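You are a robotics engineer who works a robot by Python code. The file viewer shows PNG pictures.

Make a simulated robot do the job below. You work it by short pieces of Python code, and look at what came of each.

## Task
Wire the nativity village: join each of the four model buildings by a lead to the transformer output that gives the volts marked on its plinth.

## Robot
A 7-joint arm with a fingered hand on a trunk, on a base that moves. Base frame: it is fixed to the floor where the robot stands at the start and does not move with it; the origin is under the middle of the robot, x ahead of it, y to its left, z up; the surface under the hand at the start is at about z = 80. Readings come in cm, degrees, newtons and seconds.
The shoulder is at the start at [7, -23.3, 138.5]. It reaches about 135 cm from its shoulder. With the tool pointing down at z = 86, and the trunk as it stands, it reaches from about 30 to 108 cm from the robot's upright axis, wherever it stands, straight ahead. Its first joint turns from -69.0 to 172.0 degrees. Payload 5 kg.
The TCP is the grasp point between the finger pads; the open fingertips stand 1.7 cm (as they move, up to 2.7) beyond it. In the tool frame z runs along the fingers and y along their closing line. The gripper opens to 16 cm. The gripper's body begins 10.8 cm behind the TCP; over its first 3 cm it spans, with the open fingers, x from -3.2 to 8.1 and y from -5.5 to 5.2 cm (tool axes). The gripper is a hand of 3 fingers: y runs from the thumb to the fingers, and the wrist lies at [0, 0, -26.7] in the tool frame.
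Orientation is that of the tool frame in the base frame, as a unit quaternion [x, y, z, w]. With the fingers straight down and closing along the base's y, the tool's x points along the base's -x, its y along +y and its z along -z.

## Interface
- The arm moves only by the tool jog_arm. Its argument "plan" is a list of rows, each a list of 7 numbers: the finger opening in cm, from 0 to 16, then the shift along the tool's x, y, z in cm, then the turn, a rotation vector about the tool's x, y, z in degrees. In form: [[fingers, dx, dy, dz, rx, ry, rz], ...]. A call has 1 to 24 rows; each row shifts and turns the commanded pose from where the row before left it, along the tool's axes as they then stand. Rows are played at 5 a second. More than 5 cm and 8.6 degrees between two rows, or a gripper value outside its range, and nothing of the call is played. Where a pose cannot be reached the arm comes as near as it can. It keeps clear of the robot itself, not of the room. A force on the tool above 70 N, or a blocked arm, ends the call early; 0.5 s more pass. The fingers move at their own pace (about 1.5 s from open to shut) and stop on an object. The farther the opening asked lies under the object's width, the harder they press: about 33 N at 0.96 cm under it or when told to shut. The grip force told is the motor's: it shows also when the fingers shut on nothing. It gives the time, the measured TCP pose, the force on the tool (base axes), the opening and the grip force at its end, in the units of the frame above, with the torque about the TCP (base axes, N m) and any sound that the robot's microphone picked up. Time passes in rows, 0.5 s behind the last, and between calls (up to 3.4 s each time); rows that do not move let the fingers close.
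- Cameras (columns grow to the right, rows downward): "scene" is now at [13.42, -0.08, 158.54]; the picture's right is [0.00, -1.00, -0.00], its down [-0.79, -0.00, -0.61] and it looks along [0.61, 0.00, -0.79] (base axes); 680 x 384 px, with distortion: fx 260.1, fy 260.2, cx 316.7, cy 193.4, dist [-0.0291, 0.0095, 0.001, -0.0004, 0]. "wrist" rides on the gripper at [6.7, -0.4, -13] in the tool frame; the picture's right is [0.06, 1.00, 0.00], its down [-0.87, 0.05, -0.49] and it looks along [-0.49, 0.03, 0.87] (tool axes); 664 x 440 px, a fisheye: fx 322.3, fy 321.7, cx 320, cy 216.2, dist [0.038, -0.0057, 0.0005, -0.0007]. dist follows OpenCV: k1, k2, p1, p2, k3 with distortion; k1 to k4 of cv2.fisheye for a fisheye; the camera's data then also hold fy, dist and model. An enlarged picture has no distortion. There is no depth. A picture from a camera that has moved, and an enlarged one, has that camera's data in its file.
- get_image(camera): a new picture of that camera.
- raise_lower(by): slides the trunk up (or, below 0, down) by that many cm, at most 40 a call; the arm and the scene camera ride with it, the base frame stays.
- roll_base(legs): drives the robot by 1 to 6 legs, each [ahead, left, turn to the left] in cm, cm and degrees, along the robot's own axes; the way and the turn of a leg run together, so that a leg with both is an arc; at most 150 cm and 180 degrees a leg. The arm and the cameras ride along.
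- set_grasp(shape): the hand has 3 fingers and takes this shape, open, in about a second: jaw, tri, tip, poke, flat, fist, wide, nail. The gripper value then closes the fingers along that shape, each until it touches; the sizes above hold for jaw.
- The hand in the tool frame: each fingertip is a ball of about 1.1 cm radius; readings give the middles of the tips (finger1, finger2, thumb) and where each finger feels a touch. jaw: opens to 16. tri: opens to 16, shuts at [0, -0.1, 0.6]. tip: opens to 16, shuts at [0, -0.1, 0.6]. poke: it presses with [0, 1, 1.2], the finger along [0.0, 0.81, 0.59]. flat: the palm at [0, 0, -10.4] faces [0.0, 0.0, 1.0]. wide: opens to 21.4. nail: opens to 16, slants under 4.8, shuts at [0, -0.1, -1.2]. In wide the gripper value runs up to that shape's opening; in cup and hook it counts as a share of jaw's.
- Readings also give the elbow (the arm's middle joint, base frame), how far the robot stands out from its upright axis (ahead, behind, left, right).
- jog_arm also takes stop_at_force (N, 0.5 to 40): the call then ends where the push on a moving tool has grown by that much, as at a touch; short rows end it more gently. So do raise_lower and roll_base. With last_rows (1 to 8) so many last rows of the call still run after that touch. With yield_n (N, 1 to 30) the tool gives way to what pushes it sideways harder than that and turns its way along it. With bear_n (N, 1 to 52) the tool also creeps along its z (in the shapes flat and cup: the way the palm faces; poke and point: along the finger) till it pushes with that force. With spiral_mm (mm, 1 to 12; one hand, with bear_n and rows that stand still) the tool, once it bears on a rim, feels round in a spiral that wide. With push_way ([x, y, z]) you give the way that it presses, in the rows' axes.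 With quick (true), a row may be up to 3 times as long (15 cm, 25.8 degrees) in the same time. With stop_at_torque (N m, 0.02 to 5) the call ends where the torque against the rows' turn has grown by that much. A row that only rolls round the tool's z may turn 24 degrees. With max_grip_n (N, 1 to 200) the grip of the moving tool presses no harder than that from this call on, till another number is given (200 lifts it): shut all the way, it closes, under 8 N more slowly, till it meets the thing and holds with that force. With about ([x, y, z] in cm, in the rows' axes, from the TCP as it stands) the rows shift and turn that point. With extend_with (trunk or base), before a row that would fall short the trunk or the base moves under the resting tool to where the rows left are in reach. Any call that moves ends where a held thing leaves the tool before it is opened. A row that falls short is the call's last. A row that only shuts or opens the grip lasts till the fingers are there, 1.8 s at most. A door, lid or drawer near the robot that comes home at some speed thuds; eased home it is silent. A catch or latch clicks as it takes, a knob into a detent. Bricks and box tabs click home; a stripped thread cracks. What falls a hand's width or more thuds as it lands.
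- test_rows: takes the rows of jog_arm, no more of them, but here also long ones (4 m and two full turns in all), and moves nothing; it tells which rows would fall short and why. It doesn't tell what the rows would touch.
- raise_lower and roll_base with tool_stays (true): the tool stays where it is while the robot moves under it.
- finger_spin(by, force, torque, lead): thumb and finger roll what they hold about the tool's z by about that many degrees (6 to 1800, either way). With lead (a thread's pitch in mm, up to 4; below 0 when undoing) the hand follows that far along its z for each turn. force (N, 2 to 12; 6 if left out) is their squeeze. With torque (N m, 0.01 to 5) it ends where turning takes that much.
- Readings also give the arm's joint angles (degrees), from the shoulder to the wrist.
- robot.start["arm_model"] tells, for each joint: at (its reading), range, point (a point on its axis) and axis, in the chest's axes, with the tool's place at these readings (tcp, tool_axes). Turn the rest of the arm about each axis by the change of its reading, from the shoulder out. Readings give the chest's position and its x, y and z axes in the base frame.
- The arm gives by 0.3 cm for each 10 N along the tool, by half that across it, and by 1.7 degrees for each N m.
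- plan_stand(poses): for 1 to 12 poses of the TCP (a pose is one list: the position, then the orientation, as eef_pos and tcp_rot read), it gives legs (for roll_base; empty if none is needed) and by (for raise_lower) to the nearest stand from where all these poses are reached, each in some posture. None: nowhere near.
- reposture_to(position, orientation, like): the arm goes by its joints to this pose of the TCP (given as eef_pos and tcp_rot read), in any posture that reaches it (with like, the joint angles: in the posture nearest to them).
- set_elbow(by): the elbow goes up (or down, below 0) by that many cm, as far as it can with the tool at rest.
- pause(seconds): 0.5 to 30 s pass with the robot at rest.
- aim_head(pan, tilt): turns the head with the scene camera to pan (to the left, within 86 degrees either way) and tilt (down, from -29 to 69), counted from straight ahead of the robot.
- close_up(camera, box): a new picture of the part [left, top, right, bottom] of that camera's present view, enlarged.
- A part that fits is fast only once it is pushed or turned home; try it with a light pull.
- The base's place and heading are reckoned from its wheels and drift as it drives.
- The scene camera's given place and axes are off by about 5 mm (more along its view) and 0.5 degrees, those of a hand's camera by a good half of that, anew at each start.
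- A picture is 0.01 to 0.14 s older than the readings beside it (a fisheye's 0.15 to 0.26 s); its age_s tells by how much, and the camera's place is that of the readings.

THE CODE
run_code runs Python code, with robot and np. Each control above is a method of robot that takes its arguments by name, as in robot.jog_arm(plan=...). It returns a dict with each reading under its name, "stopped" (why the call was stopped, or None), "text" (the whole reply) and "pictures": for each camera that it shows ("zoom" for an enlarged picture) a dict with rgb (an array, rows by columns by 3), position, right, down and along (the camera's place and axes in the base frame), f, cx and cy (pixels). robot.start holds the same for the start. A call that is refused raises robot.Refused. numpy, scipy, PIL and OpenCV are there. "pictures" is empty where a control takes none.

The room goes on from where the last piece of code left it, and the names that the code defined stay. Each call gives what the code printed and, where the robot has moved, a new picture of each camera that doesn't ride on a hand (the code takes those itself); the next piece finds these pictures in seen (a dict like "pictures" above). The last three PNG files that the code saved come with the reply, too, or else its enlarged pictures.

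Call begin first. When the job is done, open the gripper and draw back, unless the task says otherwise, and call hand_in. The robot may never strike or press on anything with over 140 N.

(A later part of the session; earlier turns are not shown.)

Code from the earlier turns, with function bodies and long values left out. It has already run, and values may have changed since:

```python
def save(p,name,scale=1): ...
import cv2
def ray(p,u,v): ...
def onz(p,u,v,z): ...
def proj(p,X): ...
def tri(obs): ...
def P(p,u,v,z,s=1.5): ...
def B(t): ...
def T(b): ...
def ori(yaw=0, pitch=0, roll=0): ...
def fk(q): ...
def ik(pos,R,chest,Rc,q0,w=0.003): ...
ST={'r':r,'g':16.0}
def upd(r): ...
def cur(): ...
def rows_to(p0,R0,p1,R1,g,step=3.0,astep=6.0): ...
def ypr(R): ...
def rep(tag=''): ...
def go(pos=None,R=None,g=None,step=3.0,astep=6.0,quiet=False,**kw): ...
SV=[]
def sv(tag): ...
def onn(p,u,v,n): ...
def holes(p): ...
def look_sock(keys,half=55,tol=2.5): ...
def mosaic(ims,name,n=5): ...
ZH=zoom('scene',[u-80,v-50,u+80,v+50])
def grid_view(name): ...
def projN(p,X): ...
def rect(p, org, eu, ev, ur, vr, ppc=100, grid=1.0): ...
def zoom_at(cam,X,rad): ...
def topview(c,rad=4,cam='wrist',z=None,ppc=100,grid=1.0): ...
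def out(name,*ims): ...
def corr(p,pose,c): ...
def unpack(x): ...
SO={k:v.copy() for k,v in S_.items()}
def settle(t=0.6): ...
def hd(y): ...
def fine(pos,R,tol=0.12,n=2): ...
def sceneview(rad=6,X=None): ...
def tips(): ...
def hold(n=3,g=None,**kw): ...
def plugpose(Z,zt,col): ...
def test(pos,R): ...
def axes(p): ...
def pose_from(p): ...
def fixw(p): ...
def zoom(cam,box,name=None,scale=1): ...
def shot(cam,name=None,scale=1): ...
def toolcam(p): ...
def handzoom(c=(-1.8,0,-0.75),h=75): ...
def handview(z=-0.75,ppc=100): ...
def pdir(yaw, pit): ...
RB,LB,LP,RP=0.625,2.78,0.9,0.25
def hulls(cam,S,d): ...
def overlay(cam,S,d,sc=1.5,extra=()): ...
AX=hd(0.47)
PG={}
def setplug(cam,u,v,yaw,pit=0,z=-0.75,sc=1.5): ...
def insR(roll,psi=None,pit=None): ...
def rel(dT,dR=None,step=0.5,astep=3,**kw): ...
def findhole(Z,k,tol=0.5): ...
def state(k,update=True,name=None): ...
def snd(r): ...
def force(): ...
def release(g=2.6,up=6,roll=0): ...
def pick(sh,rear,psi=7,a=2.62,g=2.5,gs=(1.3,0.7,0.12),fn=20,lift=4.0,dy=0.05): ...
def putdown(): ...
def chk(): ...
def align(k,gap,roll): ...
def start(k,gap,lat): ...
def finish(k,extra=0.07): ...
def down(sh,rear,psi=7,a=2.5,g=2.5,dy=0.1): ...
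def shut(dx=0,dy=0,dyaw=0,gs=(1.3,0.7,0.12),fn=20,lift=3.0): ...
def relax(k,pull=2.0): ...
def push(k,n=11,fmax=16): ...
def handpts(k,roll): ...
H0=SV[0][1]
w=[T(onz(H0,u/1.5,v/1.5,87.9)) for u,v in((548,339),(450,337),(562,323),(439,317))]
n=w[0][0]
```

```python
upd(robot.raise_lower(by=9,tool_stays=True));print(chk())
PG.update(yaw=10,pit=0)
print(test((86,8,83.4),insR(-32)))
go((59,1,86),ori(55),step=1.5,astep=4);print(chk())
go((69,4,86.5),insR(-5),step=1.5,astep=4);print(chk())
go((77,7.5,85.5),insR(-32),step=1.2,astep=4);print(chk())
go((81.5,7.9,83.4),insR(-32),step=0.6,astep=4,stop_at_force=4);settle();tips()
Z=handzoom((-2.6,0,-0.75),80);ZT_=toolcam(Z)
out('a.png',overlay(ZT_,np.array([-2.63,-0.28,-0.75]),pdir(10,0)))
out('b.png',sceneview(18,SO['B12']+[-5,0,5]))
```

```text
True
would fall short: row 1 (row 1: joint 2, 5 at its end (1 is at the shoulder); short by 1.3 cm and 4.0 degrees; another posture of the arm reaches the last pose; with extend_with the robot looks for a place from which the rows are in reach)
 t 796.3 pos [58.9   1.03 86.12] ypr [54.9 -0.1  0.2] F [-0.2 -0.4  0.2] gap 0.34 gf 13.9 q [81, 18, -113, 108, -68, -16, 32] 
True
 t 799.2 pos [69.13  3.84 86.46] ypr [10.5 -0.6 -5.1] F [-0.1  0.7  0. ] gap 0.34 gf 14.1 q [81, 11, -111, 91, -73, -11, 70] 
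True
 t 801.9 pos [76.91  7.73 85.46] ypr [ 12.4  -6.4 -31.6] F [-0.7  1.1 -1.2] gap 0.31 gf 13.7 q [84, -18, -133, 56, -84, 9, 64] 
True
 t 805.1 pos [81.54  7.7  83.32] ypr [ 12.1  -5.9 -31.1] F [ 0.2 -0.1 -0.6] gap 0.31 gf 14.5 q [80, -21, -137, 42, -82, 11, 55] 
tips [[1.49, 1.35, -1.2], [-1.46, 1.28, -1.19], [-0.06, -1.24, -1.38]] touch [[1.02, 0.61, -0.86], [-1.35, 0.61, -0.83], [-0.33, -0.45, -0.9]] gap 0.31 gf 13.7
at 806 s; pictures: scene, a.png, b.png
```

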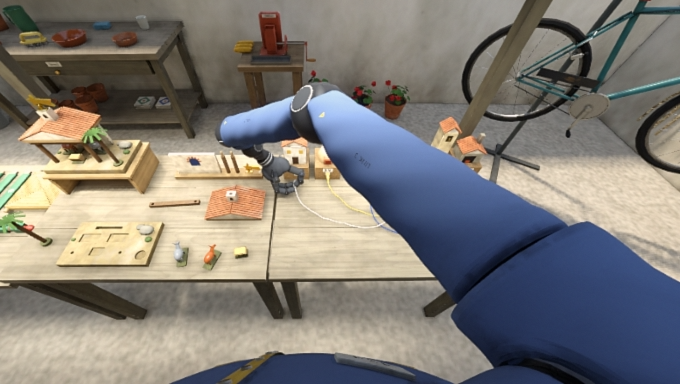

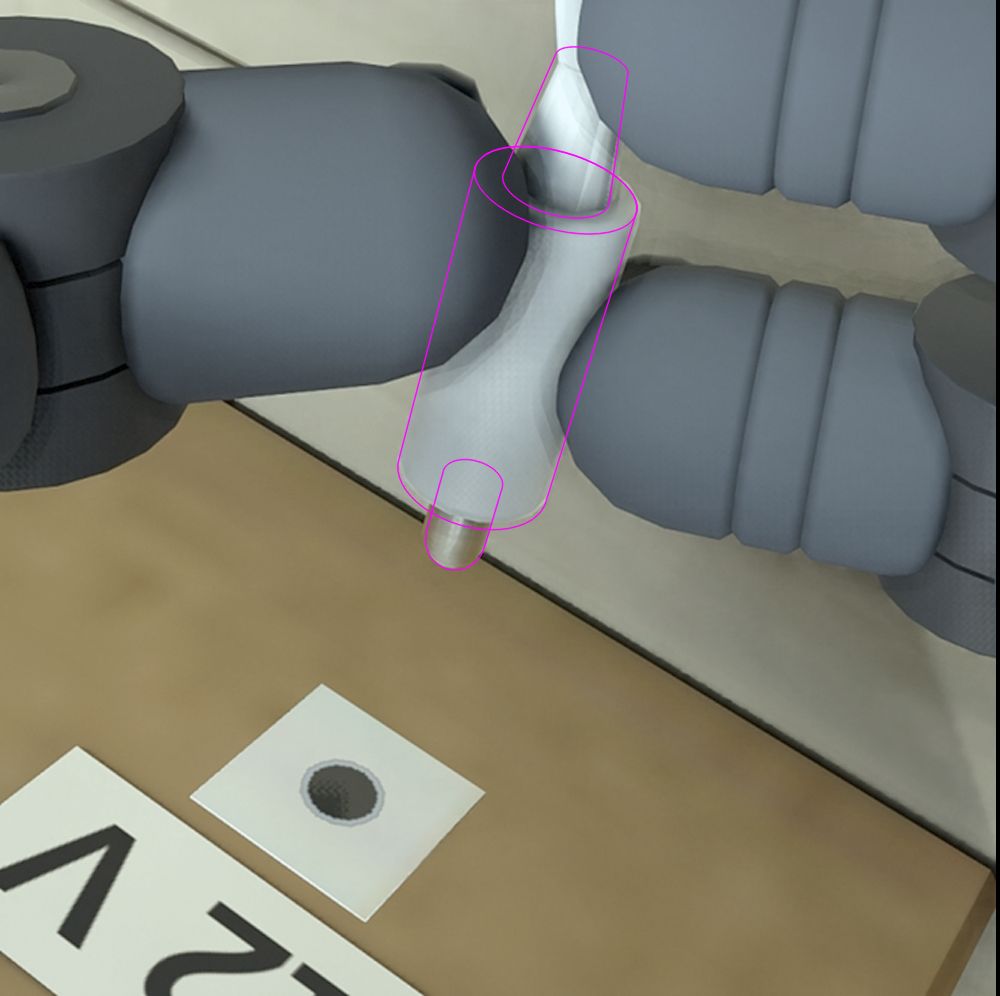

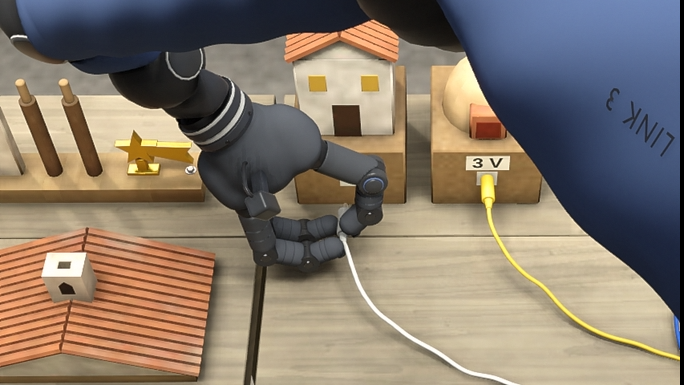

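```python
def panel(k,n=None):
    Z=zoom_at('wrist',B(SO[k]+[0,0,1.2]),4.2);c=SO[k].copy()
    if n is not None: c[0]=n
    return Z,rect(Z,B(c),B([0,1,0]),[0,0,1],(3,-3),(3.8,-1.2),80,0)
Za,ra=panel('B12')
upd(robot.roll_base(legs=[[0,18,0]],tool_stays=True));settle();rep();print(chk(),ST['r']['robot x, y, heading'])
Zb,rb=panel('B12')
def match(ra,rb):
    a=cv2.GaussianBlur(ra.astype(np.float32).mean(2),(0,0),2);b=cv2.GaussianBlur(rb.astype(np.float32).mean(2),(0,0),2)
    sh,_=cv2.phaseCorrelate(a,b);M=np.float32([[1,0,sh[0]],[0,1,sh[1]]])
    cc,M=cv2.findTransformECC(a,b,M,cv2.MOTION_AFFINE,(3,200,1e-6));return cc,M
cc,M=match(ra,rb);print(cc,np.round(M,4).tolist())
out('a.png',ra,rb)
print(test((86,8,83.4),insR(-32)))
```

```text
t 810.4 pos [81.54  7.55 83.4 ] ypr [ 11.9  -6.2 -31.3] F [-0.3  0.1 -0.4] gap 0.31 gf 14.2 q [85, -3, -135, 65, -77, 3, 60] 
True [-7.27, 16.64, 22.8]
0.9992761333533938 [[1.003499984741211, -0.0012000000569969416, 17.489700317382812], [0.002300000051036477, 1.0039000511169434, 1.1405999660491943]]
every row is in reach
at 810 s; pictures: scene, a.png
```

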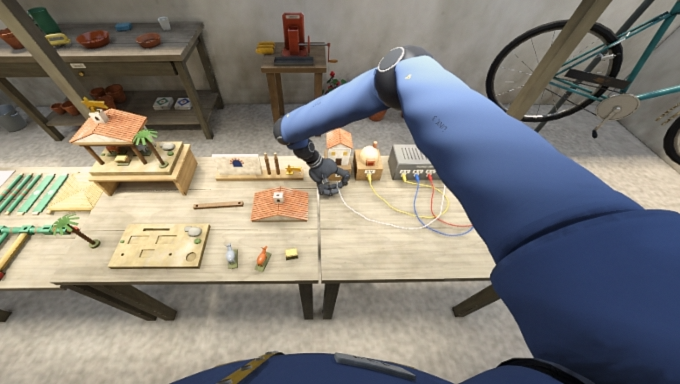

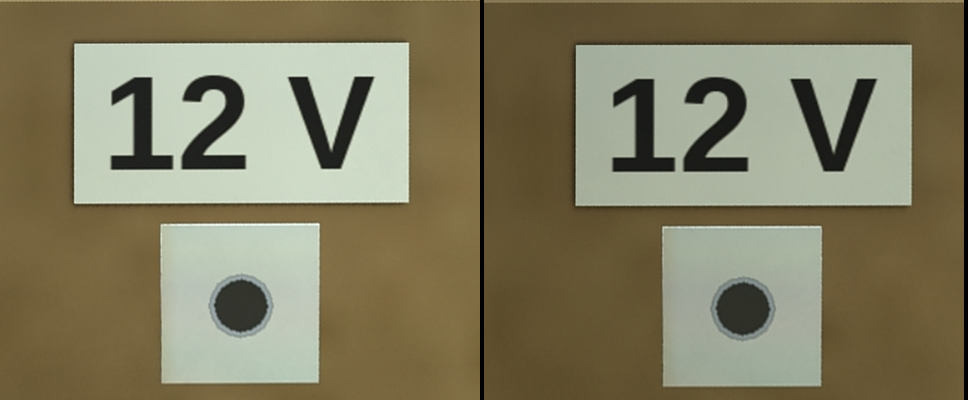

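```python
for k in SO: SO[k]=SO[k]+np.array([0,-0.23,0])
Z=handzoom((-2.6,0,-0.75),80);ZT_=toolcam(Z)
setplug(ZT_,454,542,10,z=-0.73)
g_,lat=align('B12',1.1,-32);o=ST['ov'][250:850,200:750];rep()
out('a.png',o,*start('B12',g_,lat))
out('b.png',sceneview(14,SO['B12']+[0,4,6]))
```

```text
tip [-3.56 -0.44 -0.73] shoulder [-2.68 -0.29 -0.73]
B12 hole [88.23  7.68 83.84] gap 3.14 off l -0.35 z -0.04 dir yaw 0.0 pitch -0.1 F [-0.3 -0.2 -0.7]
B12 hole [88.23  7.73 83.66] gap 1.64 off l -0.12 z -0.14 dir yaw 0.6 pitch 0.2 F [ 0.1  0.  -0.3]
B12 hole [88.23  7.89 83.86] gap 1.07 off l 0.06 z 0.10 dir yaw 0.5 pitch 0.2 F [-0.1 -0.  -0.2]
B12 hole [88.23  7.74 83.69] gap 1.25 off l -0.05 z -0.14 dir yaw 0.5 pitch 0.2 F [ 0.1 -0.5 -0.7]
 t 815.6 pos [83.43  7.21 83.35] ypr [ 12.   -5.9 -31.5] F [ 0.1 -0.5 -0.7] gap 0.3 gf 14.3 q [85, -4, -136, 62, -77, 3, 58] 
B12 hole None gap 0.17 off l -0.23 z -0.21 dir yaw 0.5 pitch 0.3 F [-0.1  0.1 -0.3]
STOP stopped in row 7: the force on the tool changed by as much as was asked; the commanded pose now lies on the row's line, as far along as the tool got
B12 hole None gap -0.11 off l -0.18 z -0.16 dir yaw 0.5 pitch 0.3 F [-0.4 -0.2  1. ]
tips [[1.52, 1.3, -1.17], [-1.46, 1.28, -1.19], [0.02, -1.21, -1.36]] touch [[0.89, 0.65, -0.75], [-1.44, 0.49, -0.91], [-0.37, -0.37, -0.87]] gap 0.24 gf 13.7
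at 820 s; pictures: scene, a.png, b.png
```

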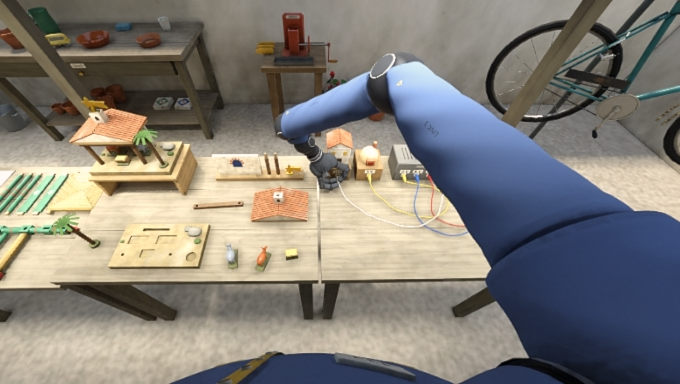

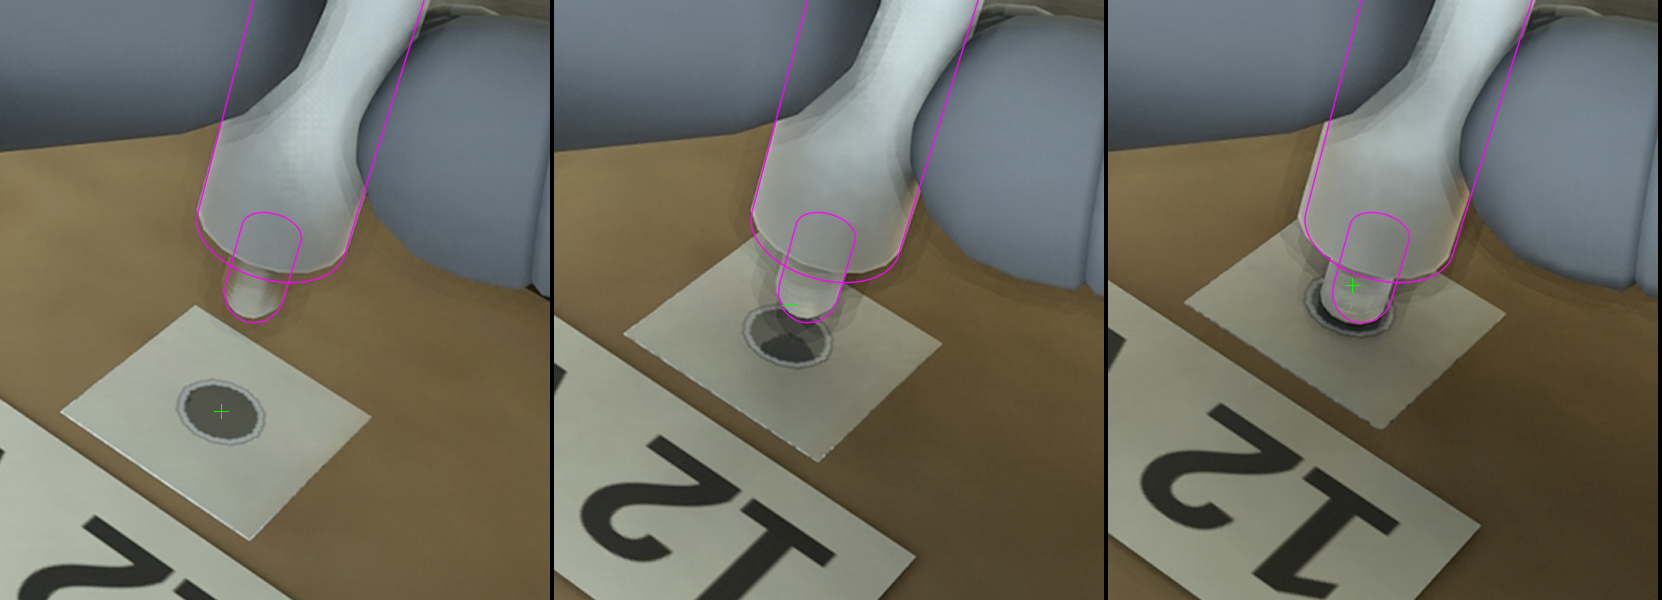

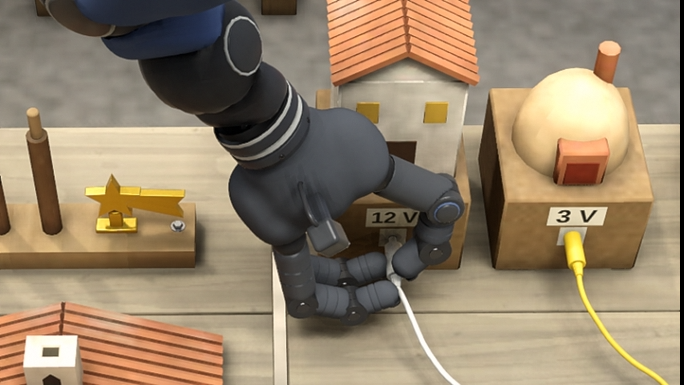

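```python
P0,R0=ST['pose']
rel(T(R0@np.array([0,-0.08,-0.07]))+0.05*AX,step=0.1);print(force())
print(push('B12'));print(T(ST['r']['wrist_torque']))
```

```text
[-0.91 -0.48 -0.86]
B12 hole None gap -0.18 off l -0.01 z -0.37 dir yaw 0.5 pitch 0.2 F [-3.7  0.  -0.1]
    [[0.99, 0.61, -0.69], [-1.36, 0.57, -0.91], [-0.37, -0.43, -0.69]] 20.4
B12 hole None gap -0.34 off l -0.12 z -0.24 dir yaw 0.5 pitch 0.3 F [-5.  -0.3  0.5]
    [[1.04, 0.56, -0.71], [-1.37, 0.62, -0.92], [-0.29, -0.41, -0.72]] 20.5
B12 hole None gap -0.40 off l -0.12 z -0.18 dir yaw 0.6 pitch 0.2 F [-7.1 -0.1  0.3]
    [[1.01, 0.6, -0.76], [-1.42, 0.67, -0.9], [-0.38, -0.38, -0.73]] 20.2
B12 hole None gap -0.46 off l 0.01 z -0.10 dir yaw 0.7 pitch 0.2 F [-10.1   0.3   0.6]
    [[1.01, 0.57, -0.66], [-1.39, 0.56, -0.89], [-0.29, -0.35, -0.67]] 19.7
B12 hole None gap -0.46 off l -0.18 z -0.13 dir yaw 0.6 pitch 0.3 F [-12.4  -0.5   1.2]
    [[0.93, 0.6, -0.66], [-1.4, 0.62, -0.95], [-0.4, -0.44, -0.67]] 20.1
B12 hole None gap -0.63 off l 0.03 z -0.27 dir yaw 0.5 pitch 0.2 F [-10.7  -0.3   0.3]
    [[1.02, 0.55, -0.65], [-1.4, 0.51, -0.88], [-0.42, -0.38, -0.7]] 20.1
['heard: snap']
B12 hole None gap -0.91 off l -0.12 z -0.20 dir yaw 0.5 pitch 0.1 F [-10.7  -0.6   1.2]
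    [[0.94, 0.58, -0.69], [-1.4, 0.62, -0.96], [-0.37, -0.39, -0.73]] 19.2
B12 hole None gap -0.92 off l -0.11 z -0.23 dir yaw 0.5 pitch 0.1 F [-14.5  -0.6   1.1]
    [[1.0, 0.58, -0.66], [-1.43, 0.64, -0.77], [-0.41, -0.39, -0.65]] 20.2
True
[ 0.   -0.04  0.06]
at 832 s; pictures: scene, a.png
```

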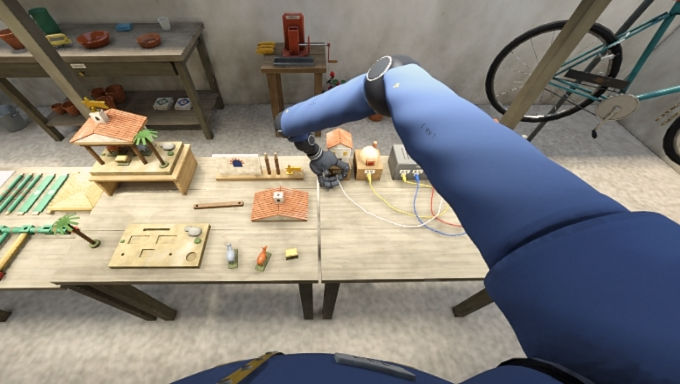

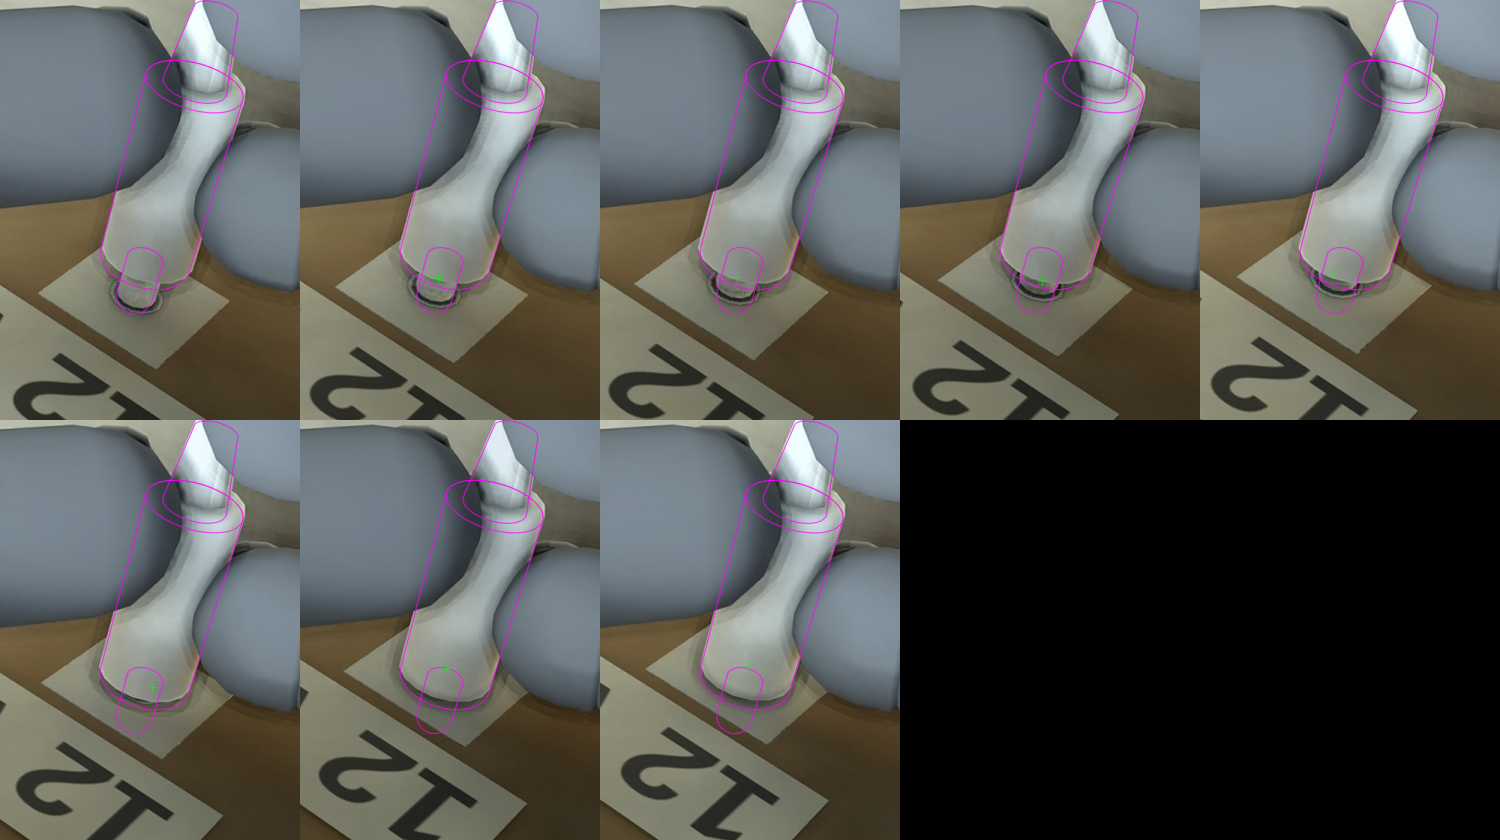

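```python
rel(0.07*AX,step=0.07,stop_at_force=8);print('seat',force())
relax('B12');release(g=2.3)
go((74,6,94),ori(20),quiet=True)
go((70,0,98),ori(90),quiet=True)
upd(robot.roll_base(legs=[[0,-18,0]]));rep()
upd(robot.raise_lower(by=-9,tool_stays=True))
INS={}
def inspect(k):
    Z=zoom_at('wrist',B(SO[k]+[-1,0,0]),3.0)
    im=rect(Z,B(SO[k]),B([0,1,0]),B([1,0,0]),(1.6,-1.6),(2.0,-4.5),110,0)
    im=(255*(im/255.)**0.75).astype(np.uint8);cv2.putText(im,k,(5,30),0,1,(255,0,255),2);INS[k]=im
for l,ks in((8,['B12']),(-5,['B3']),(-22,['T3','T6']),(-33,['T9','T12']),(-51,['B6']),(-64,['B9'])):
    go((78,l+6,96),ori(90),quiet=True);settle()
    for k in ks: inspect(k)
rep()
mosaic([INS[k] for k in('B12','B3','T3','T6','T9','T12','B6','B9')],'a.png',4)
```

```text
seat [-13.85   0.95   0.13]
B12 hole None gap -0.97 off l -0.06 z -0.35 dir yaw 0.5 pitch 0.2 F [ 1.8  0.6 -1.3]
pull [ 1.82  0.62 -1.33]
rest [-0.23  0.15 -0.9 ]
open F [-0.1   0.13  0.2 ]
tips [[1.5, 2.21, -1.14], [-1.5, 2.15, -1.19], [0.01, -2.4, -1.26]] touch None gap 2.27 gf 0.0
 t 848.0 pos [81.79  8.63 89.3 ] ypr [ 12.1  -6.  -31.7] F [ 0.  -0.1 -0.3] gap 2.27 gf 0.0 q [90, -3, -134, 70, -79, 5, 62] 
 t 854.3 pos [ 69.64 -18.44  98.28] ypr [89.7  0.1 -0.1] F [0.2 0.5 0.1] gap 2.26 gf 0.0 q [102, 32, -126, 109, -59, 0, -17] 
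 t 872.1 pos [ 78.08 -58.07  95.97] ypr [90.1 -0.   0. ] F [0.1 0.3 0.1] gap 2.26 gf 0.1 q [106, 56, -125, 86, -69, 10, -62]
at 872 s; pictures: scene, a.png
```

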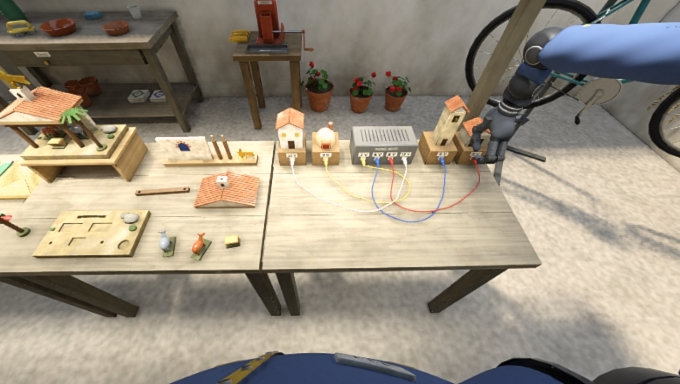

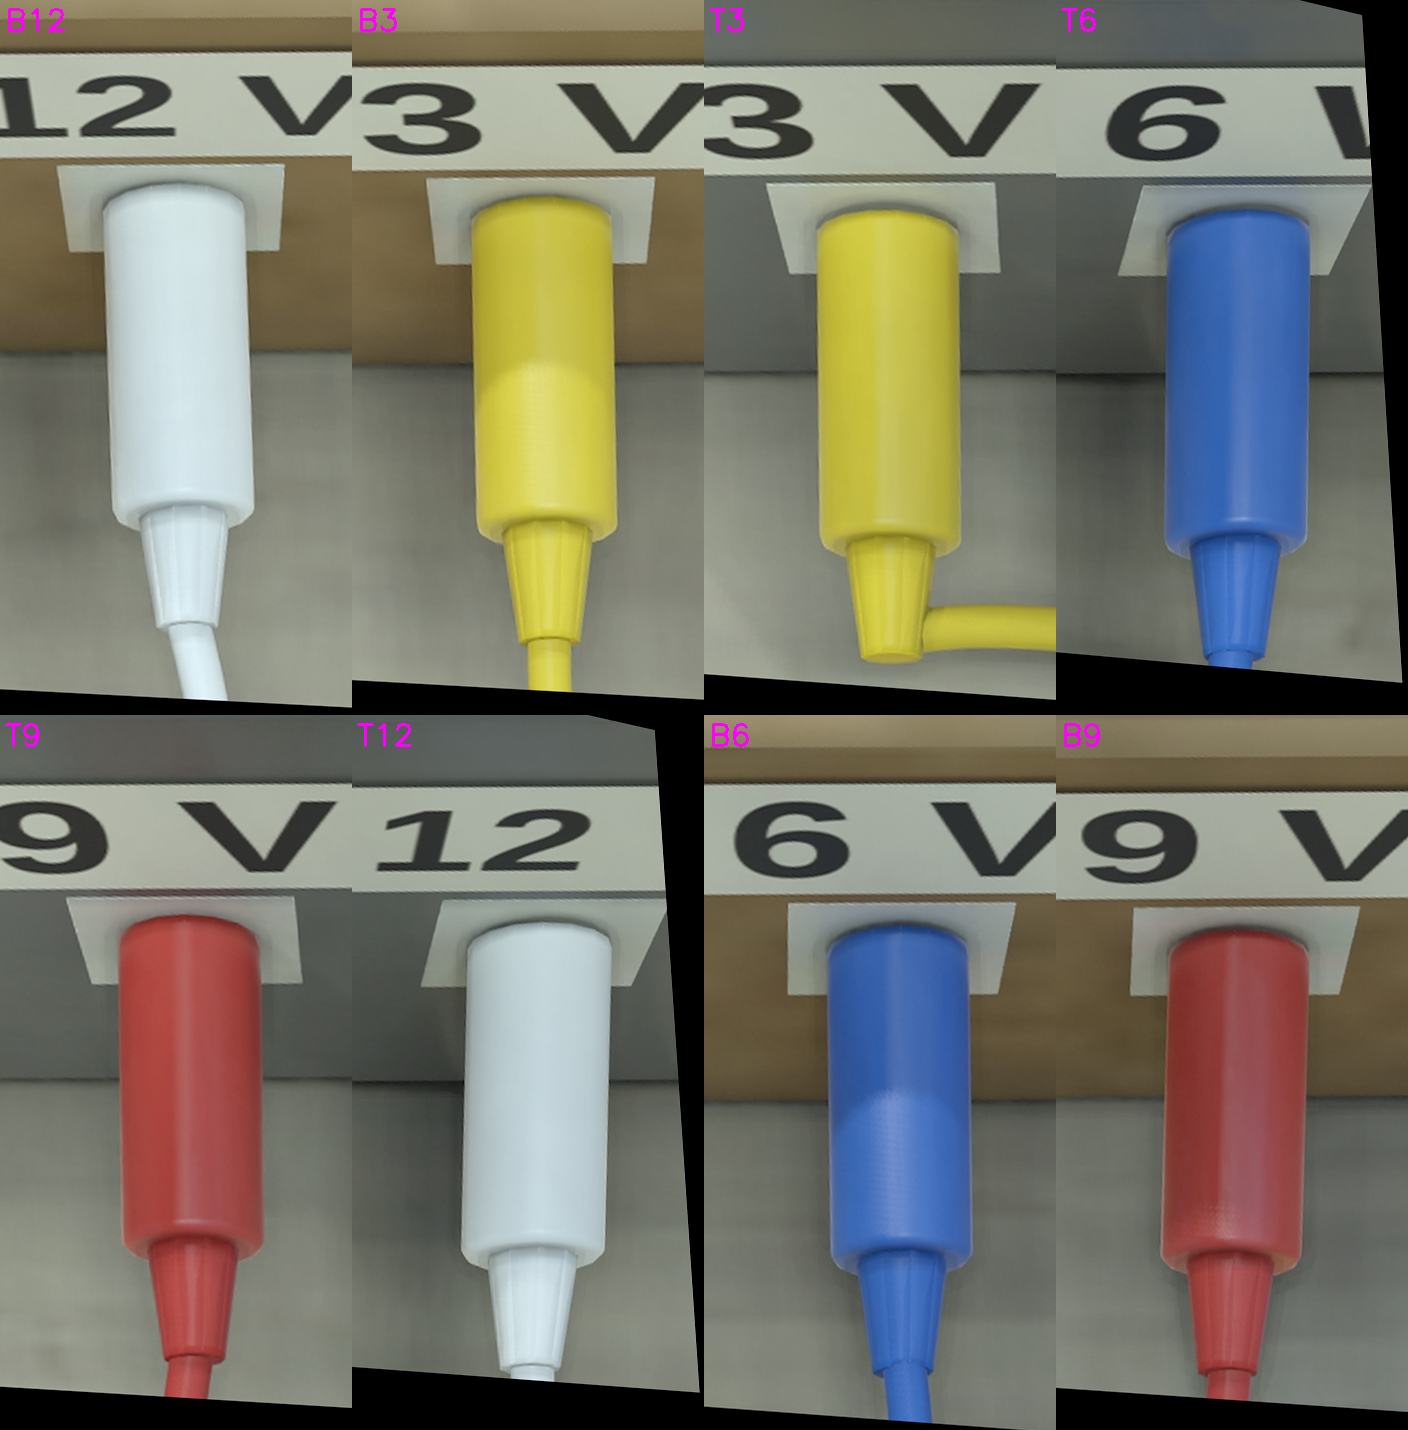

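```python
go((72,-45,97),ori(30),quiet=True)
upd(robot.set_grasp(shape='jaw'));hold(8,g=2.1)
PG.update(yaw=7,pit=0);PG['d']=pdir(7,0);PG['S']=np.array([-2.75,-0.22,0.55]);PG['tip']=PG['S']+LP*PG['d']
def locate(k):
    # plate's upper corners in a straightened view of the panel
    Z=zoom_at('wrist',B(SO[k]+[0,0,1.2]),4.2)
    return rect(Z,B(SO[k]),B([0,1,0]),[0,0,1],(3,-3),(3.8,-1.6),100,1.0)
def above(k,h=3.2):
    R=insR(0);P=T(B(SO[k])-R@PG['S'])
    go(P+[-3,0,h+3],R,quiet=True);go(P+[-0.3,0,h],R,step=1,quiet=True);settle();rep()
    return P
P=above('T3')
out('a.png',locate('T3'),handview(z=0.55+3.2,ppc=70))
```

```text
t 884.5 pos [ 85.16 -20.99  87.98] ypr [ 7.1 -0.  -0.5] F [ 0.   0.  -0.2] gap 2.09 gf 0.1 q [91, 30, -111, 84, -70, 2, 46]
at 885 s; pictures: scene, a.png
```

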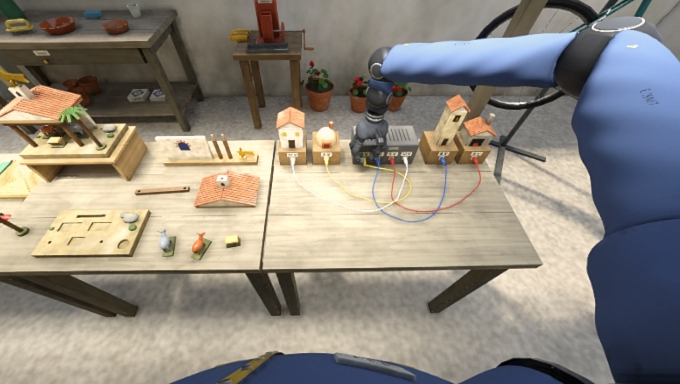

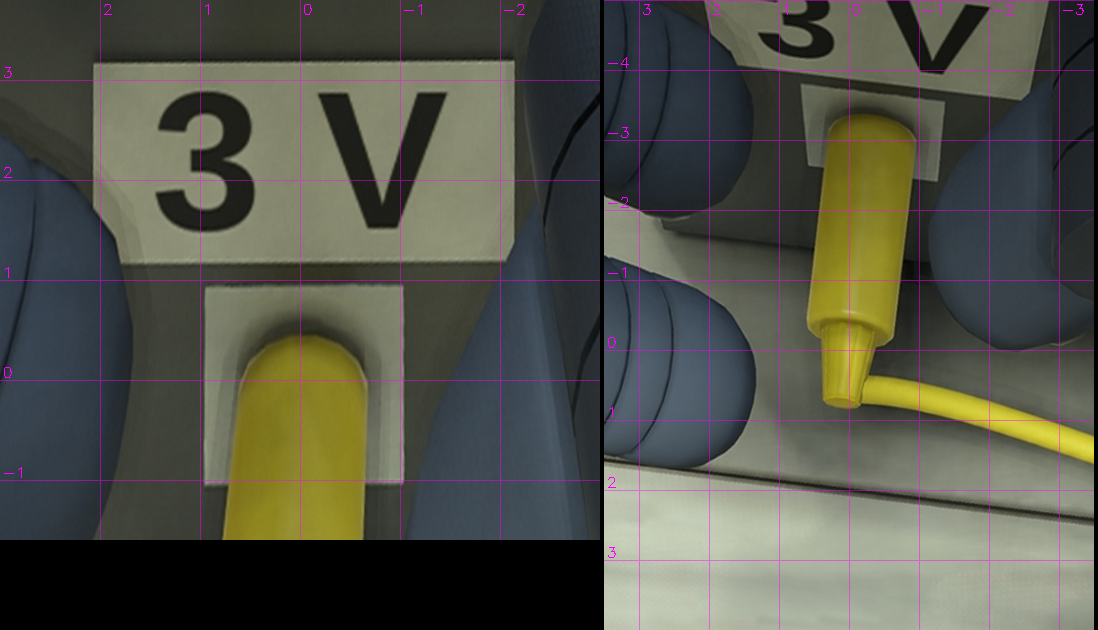

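```python
def lower(P):
    shot('wrist');z=0.5*(T(ST['pose'][0])[2]+T(cur()[0])[2])
    rel([0.3,0,P[2]-z],step=0.3,stop_at_force=2.5);hold(3);rep();tips()
    return handview(z=0.55)
out('a.png',lower(P));print(T(ST['pose'][0]),P)
```

```text
t 888.1 pos [ 85.56 -21.21  84.36] ypr [ 7.1 -0.  -0.5] F [ 0.  -0.  -0.1] gap 2.09 gf 0.1 q [88, 29, -111, 81, -68, 1, 45] 
tips [[1.52, 1.92, 0.61], [-1.59, 2.11, 0.71], [-0.01, -2.26, 0.55]] touch None gap 2.09 gf 0.1
[ 85.46 -21.17  84.35] [ 85.7  -21.    84.44]
at 888 s; pictures: scene, a.png
```

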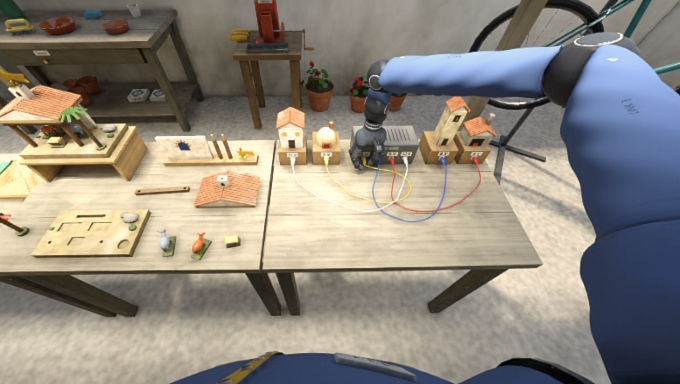

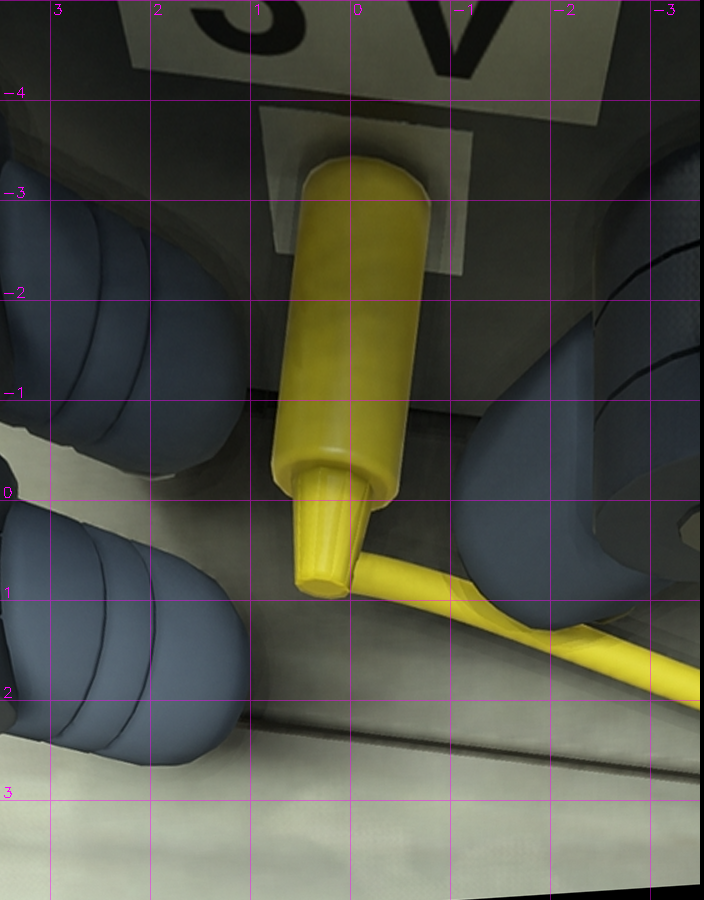

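```python
def press(k):
    for gg in (1.2,0.7,0.25):
        hold(4,g=gg,max_grip_n=15);F=force();print(gg,F,ST['r'].get('touch'),ST['r']['grasp_force'])
    ims=[handview(z=0.55,ppc=60)]
    for i in range(8):
        side=np.array([0,np.clip(F[1]/40,-.05,.05) if abs(F[1])>1 else 0,np.clip(F[2]/25,-.06,.06) if abs(F[2])>1 else 0])
        r=rel(0.13*AX+side,step=0.07,stop_at_force=10);s=snd(r);F=force();print(F,s,ST['r'].get('touch'))
        if F[0]<-15: break
    ims.append(handview(z=0.55,ppc=60))
    return ims
def letgo():
    for i in range(6):
        F=force()
        if F[0]>-3: break
        rel(np.clip(F[0]/60,-0.2,-0.05)*AX,step=0.1)
    hold(5,g=2.1);print('open',force())
    rel(-0.3*AX,step=0.3);rel([0,0,3.2],step=0.4,stop_at_force=3);settle()
rel([0.15,0.0,0.12],step=0.15,stop_at_force=2.5)
ims=press('T3');out('a.png',*ims)
```

```text
1.2 [-0.02  0.48  0.89] [None, [-1.44, 0.71, 0.61], None] 0.7
0.7 [-0.65  0.3  -0.15] [[0.81, 0.76, 0.61], [-1.39, 0.68, 0.61], [-0.14, -0.37, 0.62]] 2.6
0.25 [-0.85  0.19  0.39] [[0.81, 0.65, 0.58], [-1.42, 0.71, 0.63], [-0.3, -0.39, 0.49]] 15.2
[-6.02 -1.4   1.86] [] [[0.84, 0.64, 0.61], [-1.36, 0.67, 0.66], [-0.13, -0.33, 0.47]]
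[-9.69 -0.25  1.04] [] [[0.77, 0.68, 0.63], [-1.39, 0.64, 0.63], [-0.22, -0.43, 0.47]]
[-12.38  -0.62   1.12] [] [[0.95, 0.71, 0.63], [-1.37, 0.64, 0.67], [-0.13, -0.41, 0.5]]
[-15.95  -0.68   1.22] [] [[0.83, 0.73, 0.57], [-1.42, 0.67, 0.6], [-0.17, -0.41, 0.49]]
at 902 s; pictures: scene, a.png
```

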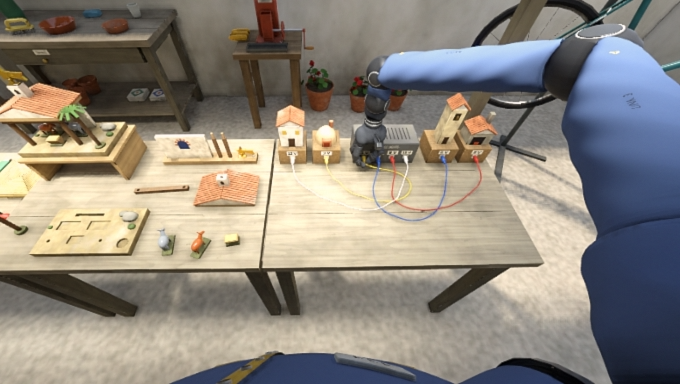

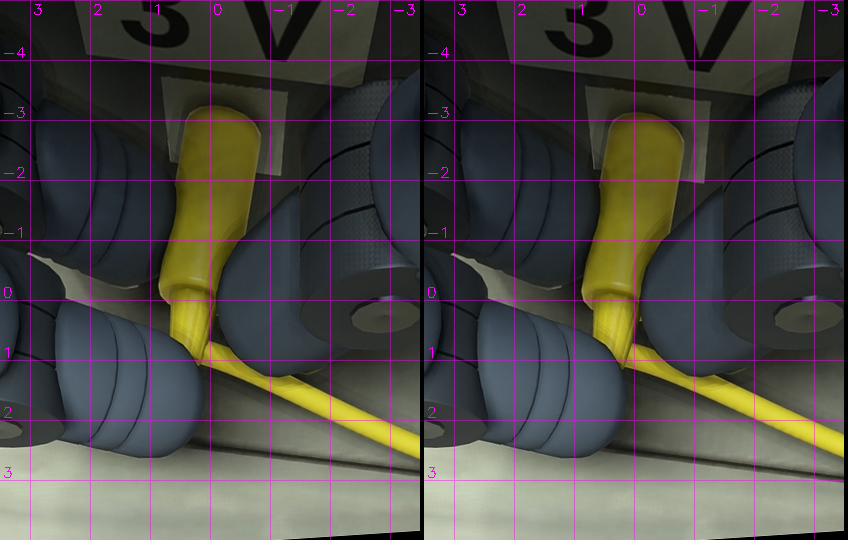

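```python
r=rel(0.14*AX+[0,0,0.04],step=0.07,stop_at_force=8);print(force(),snd(r))
a=handview(z=0.55,ppc=60)
letgo()
b=locate('T3')
R=insR(0);P=T(B(SO['T6'])-R@PG['S'])
go(P+[-0.3,0,3.4],R,step=1);settle()
c=lower(P);print(T(ST['pose'][0]),P)
out('a.png',a,b,c)
```

```text
[-18.7   -0.07   1.99] []
open [ 0.01  0.46 -0.15]
 t 917.9 pos [ 85.56 -26.76  87.76] ypr [ 7.7 -0.4  0.1] F [ 0.4 -0.6  0.9] gap 2.14 gf 0.1 q [91, 33, -111, 82, -70, 4, 41] 
 t 922.0 pos [ 85.92 -26.67  84.23] ypr [ 7.7 -0.5  0. ] F [ 0.2 -0.2 -0.1] gap 2.14 gf 0.1 q [90, 32, -113, 80, -67, 4, 40] 
tips [[1.48, 2.04, 0.61], [-1.53, 2.1, 0.61], [0.02, -2.32, 0.57]] touch None gap 2.14 gf 0.1
[ 85.91 -26.63  84.08] [ 85.74 -26.6   84.44]
at 922 s; pictures: scene, a.png
```

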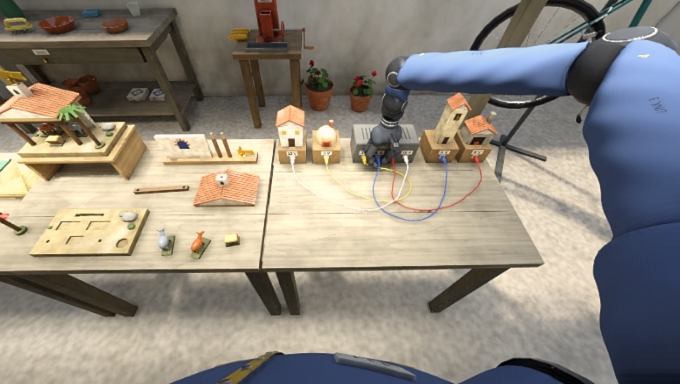

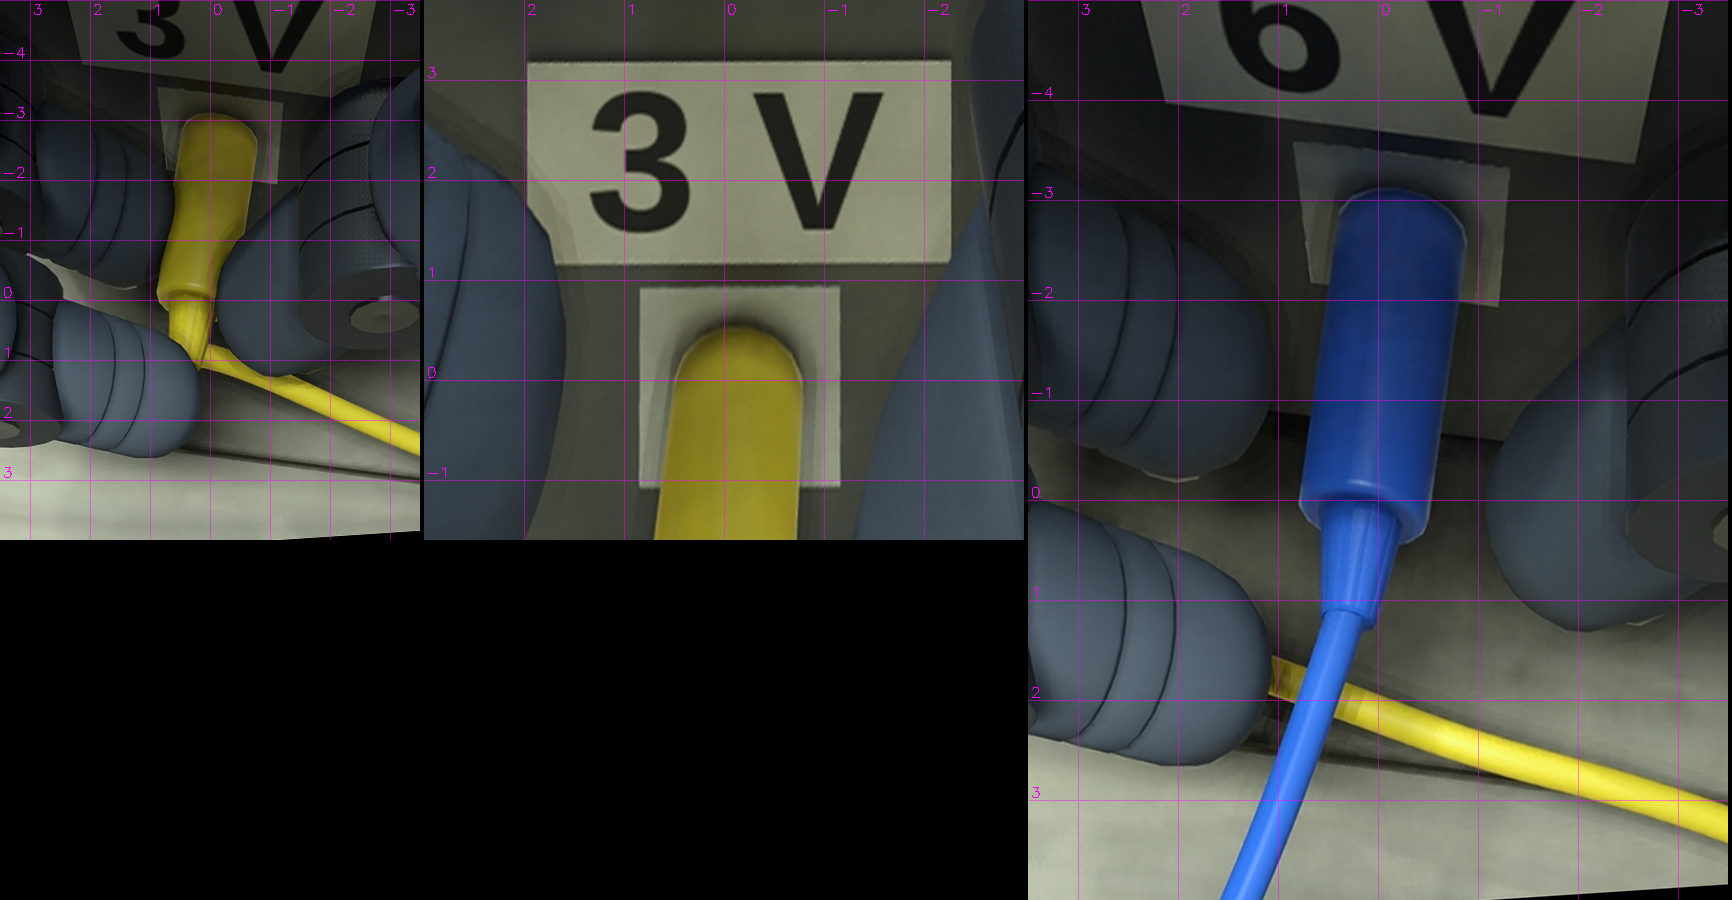

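```python
rel([-0.17,0.0,0.25],step=0.15,stop_at_force=2.5)
ims=press('T6')
r=rel(0.1*AX,step=0.05,stop_at_force=8);print(force(),snd(r))
letgo()
b=locate('T6')
P=T(B(SO['T12'])-R@PG['S'])
go(P+[-0.45,0,3.6],R,step=1);settle()
c=lower(P);print(T(ST['pose'][0]),P)
out('b.png',*ims,b);out('a.png',c)
```

```text
1.2 [-0.23  0.13  1.44] [None, [-1.47, 0.61, 0.67], [-0.23, -0.45, 0.65]] 0.5
0.7 [-0.38  0.38  0.8 ] [None, [-1.43, 0.61, 0.67], [-0.18, -0.57, 0.67]] 3.8
0.25 [-0.55 -0.3   0.27] [[1.03, 0.59, 0.7], [-1.46, 0.58, 0.74], [-0.11, -0.47, 0.64]] 15.1
[-2.73 -0.52  0.09] [] [[1.07, 0.6, 0.76], [-1.38, 0.7, 0.69], [-0.05, -0.53, 0.59]]
[-6.49 -0.92  1.56] [] [[1.01, 0.67, 0.75], [-1.42, 0.64, 0.64], [-0.24, -0.53, 0.53]]
[-9.25 -0.85  1.28] [] [[0.95, 0.65, 0.75], [-1.37, 0.58, 0.72], [-0.12, -0.55, 0.66]]
[-11.81  -0.71   0.21] [] [[1.16, 0.61, 0.7], [-1.4, 0.57, 0.64], [-0.1, -0.5, 0.6]]
[-15.64  -0.06   1.99] [] [[1.05, 0.64, 0.69], [-1.31, 0.75, 0.64], [-0.05, -0.37, 0.62]]
[-18.63  -0.53   2.6 ] []
open [-0.34  0.07 -0.23]
 t 954.4 pos [ 85.32 -37.83  87.94] ypr [7.8 0.1 0.3] F [-0.  -0.8 -0.1] gap 2.29 gf 0.0 q [94, 40, -115, 82, -68, 6, 34] 
 t 959.0 pos [ 85.46 -37.72  84.34] ypr [7.7 0.1 0.2] F [-0.1 -0.  -0.4] gap 2.29 gf 0.0 q [92, 40, -115, 80, -66, 5, 33] 
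tips [[1.53, 2.15, 0.59], [-1.55, 2.23, 0.59], [0.02, -2.31, 0.56]] touch None gap 2.29 gf 0.0
[ 85.41 -37.77  84.54] [ 85.83 -37.78  84.44]
at 959 s; pictures: scene, b.png, a.png
```

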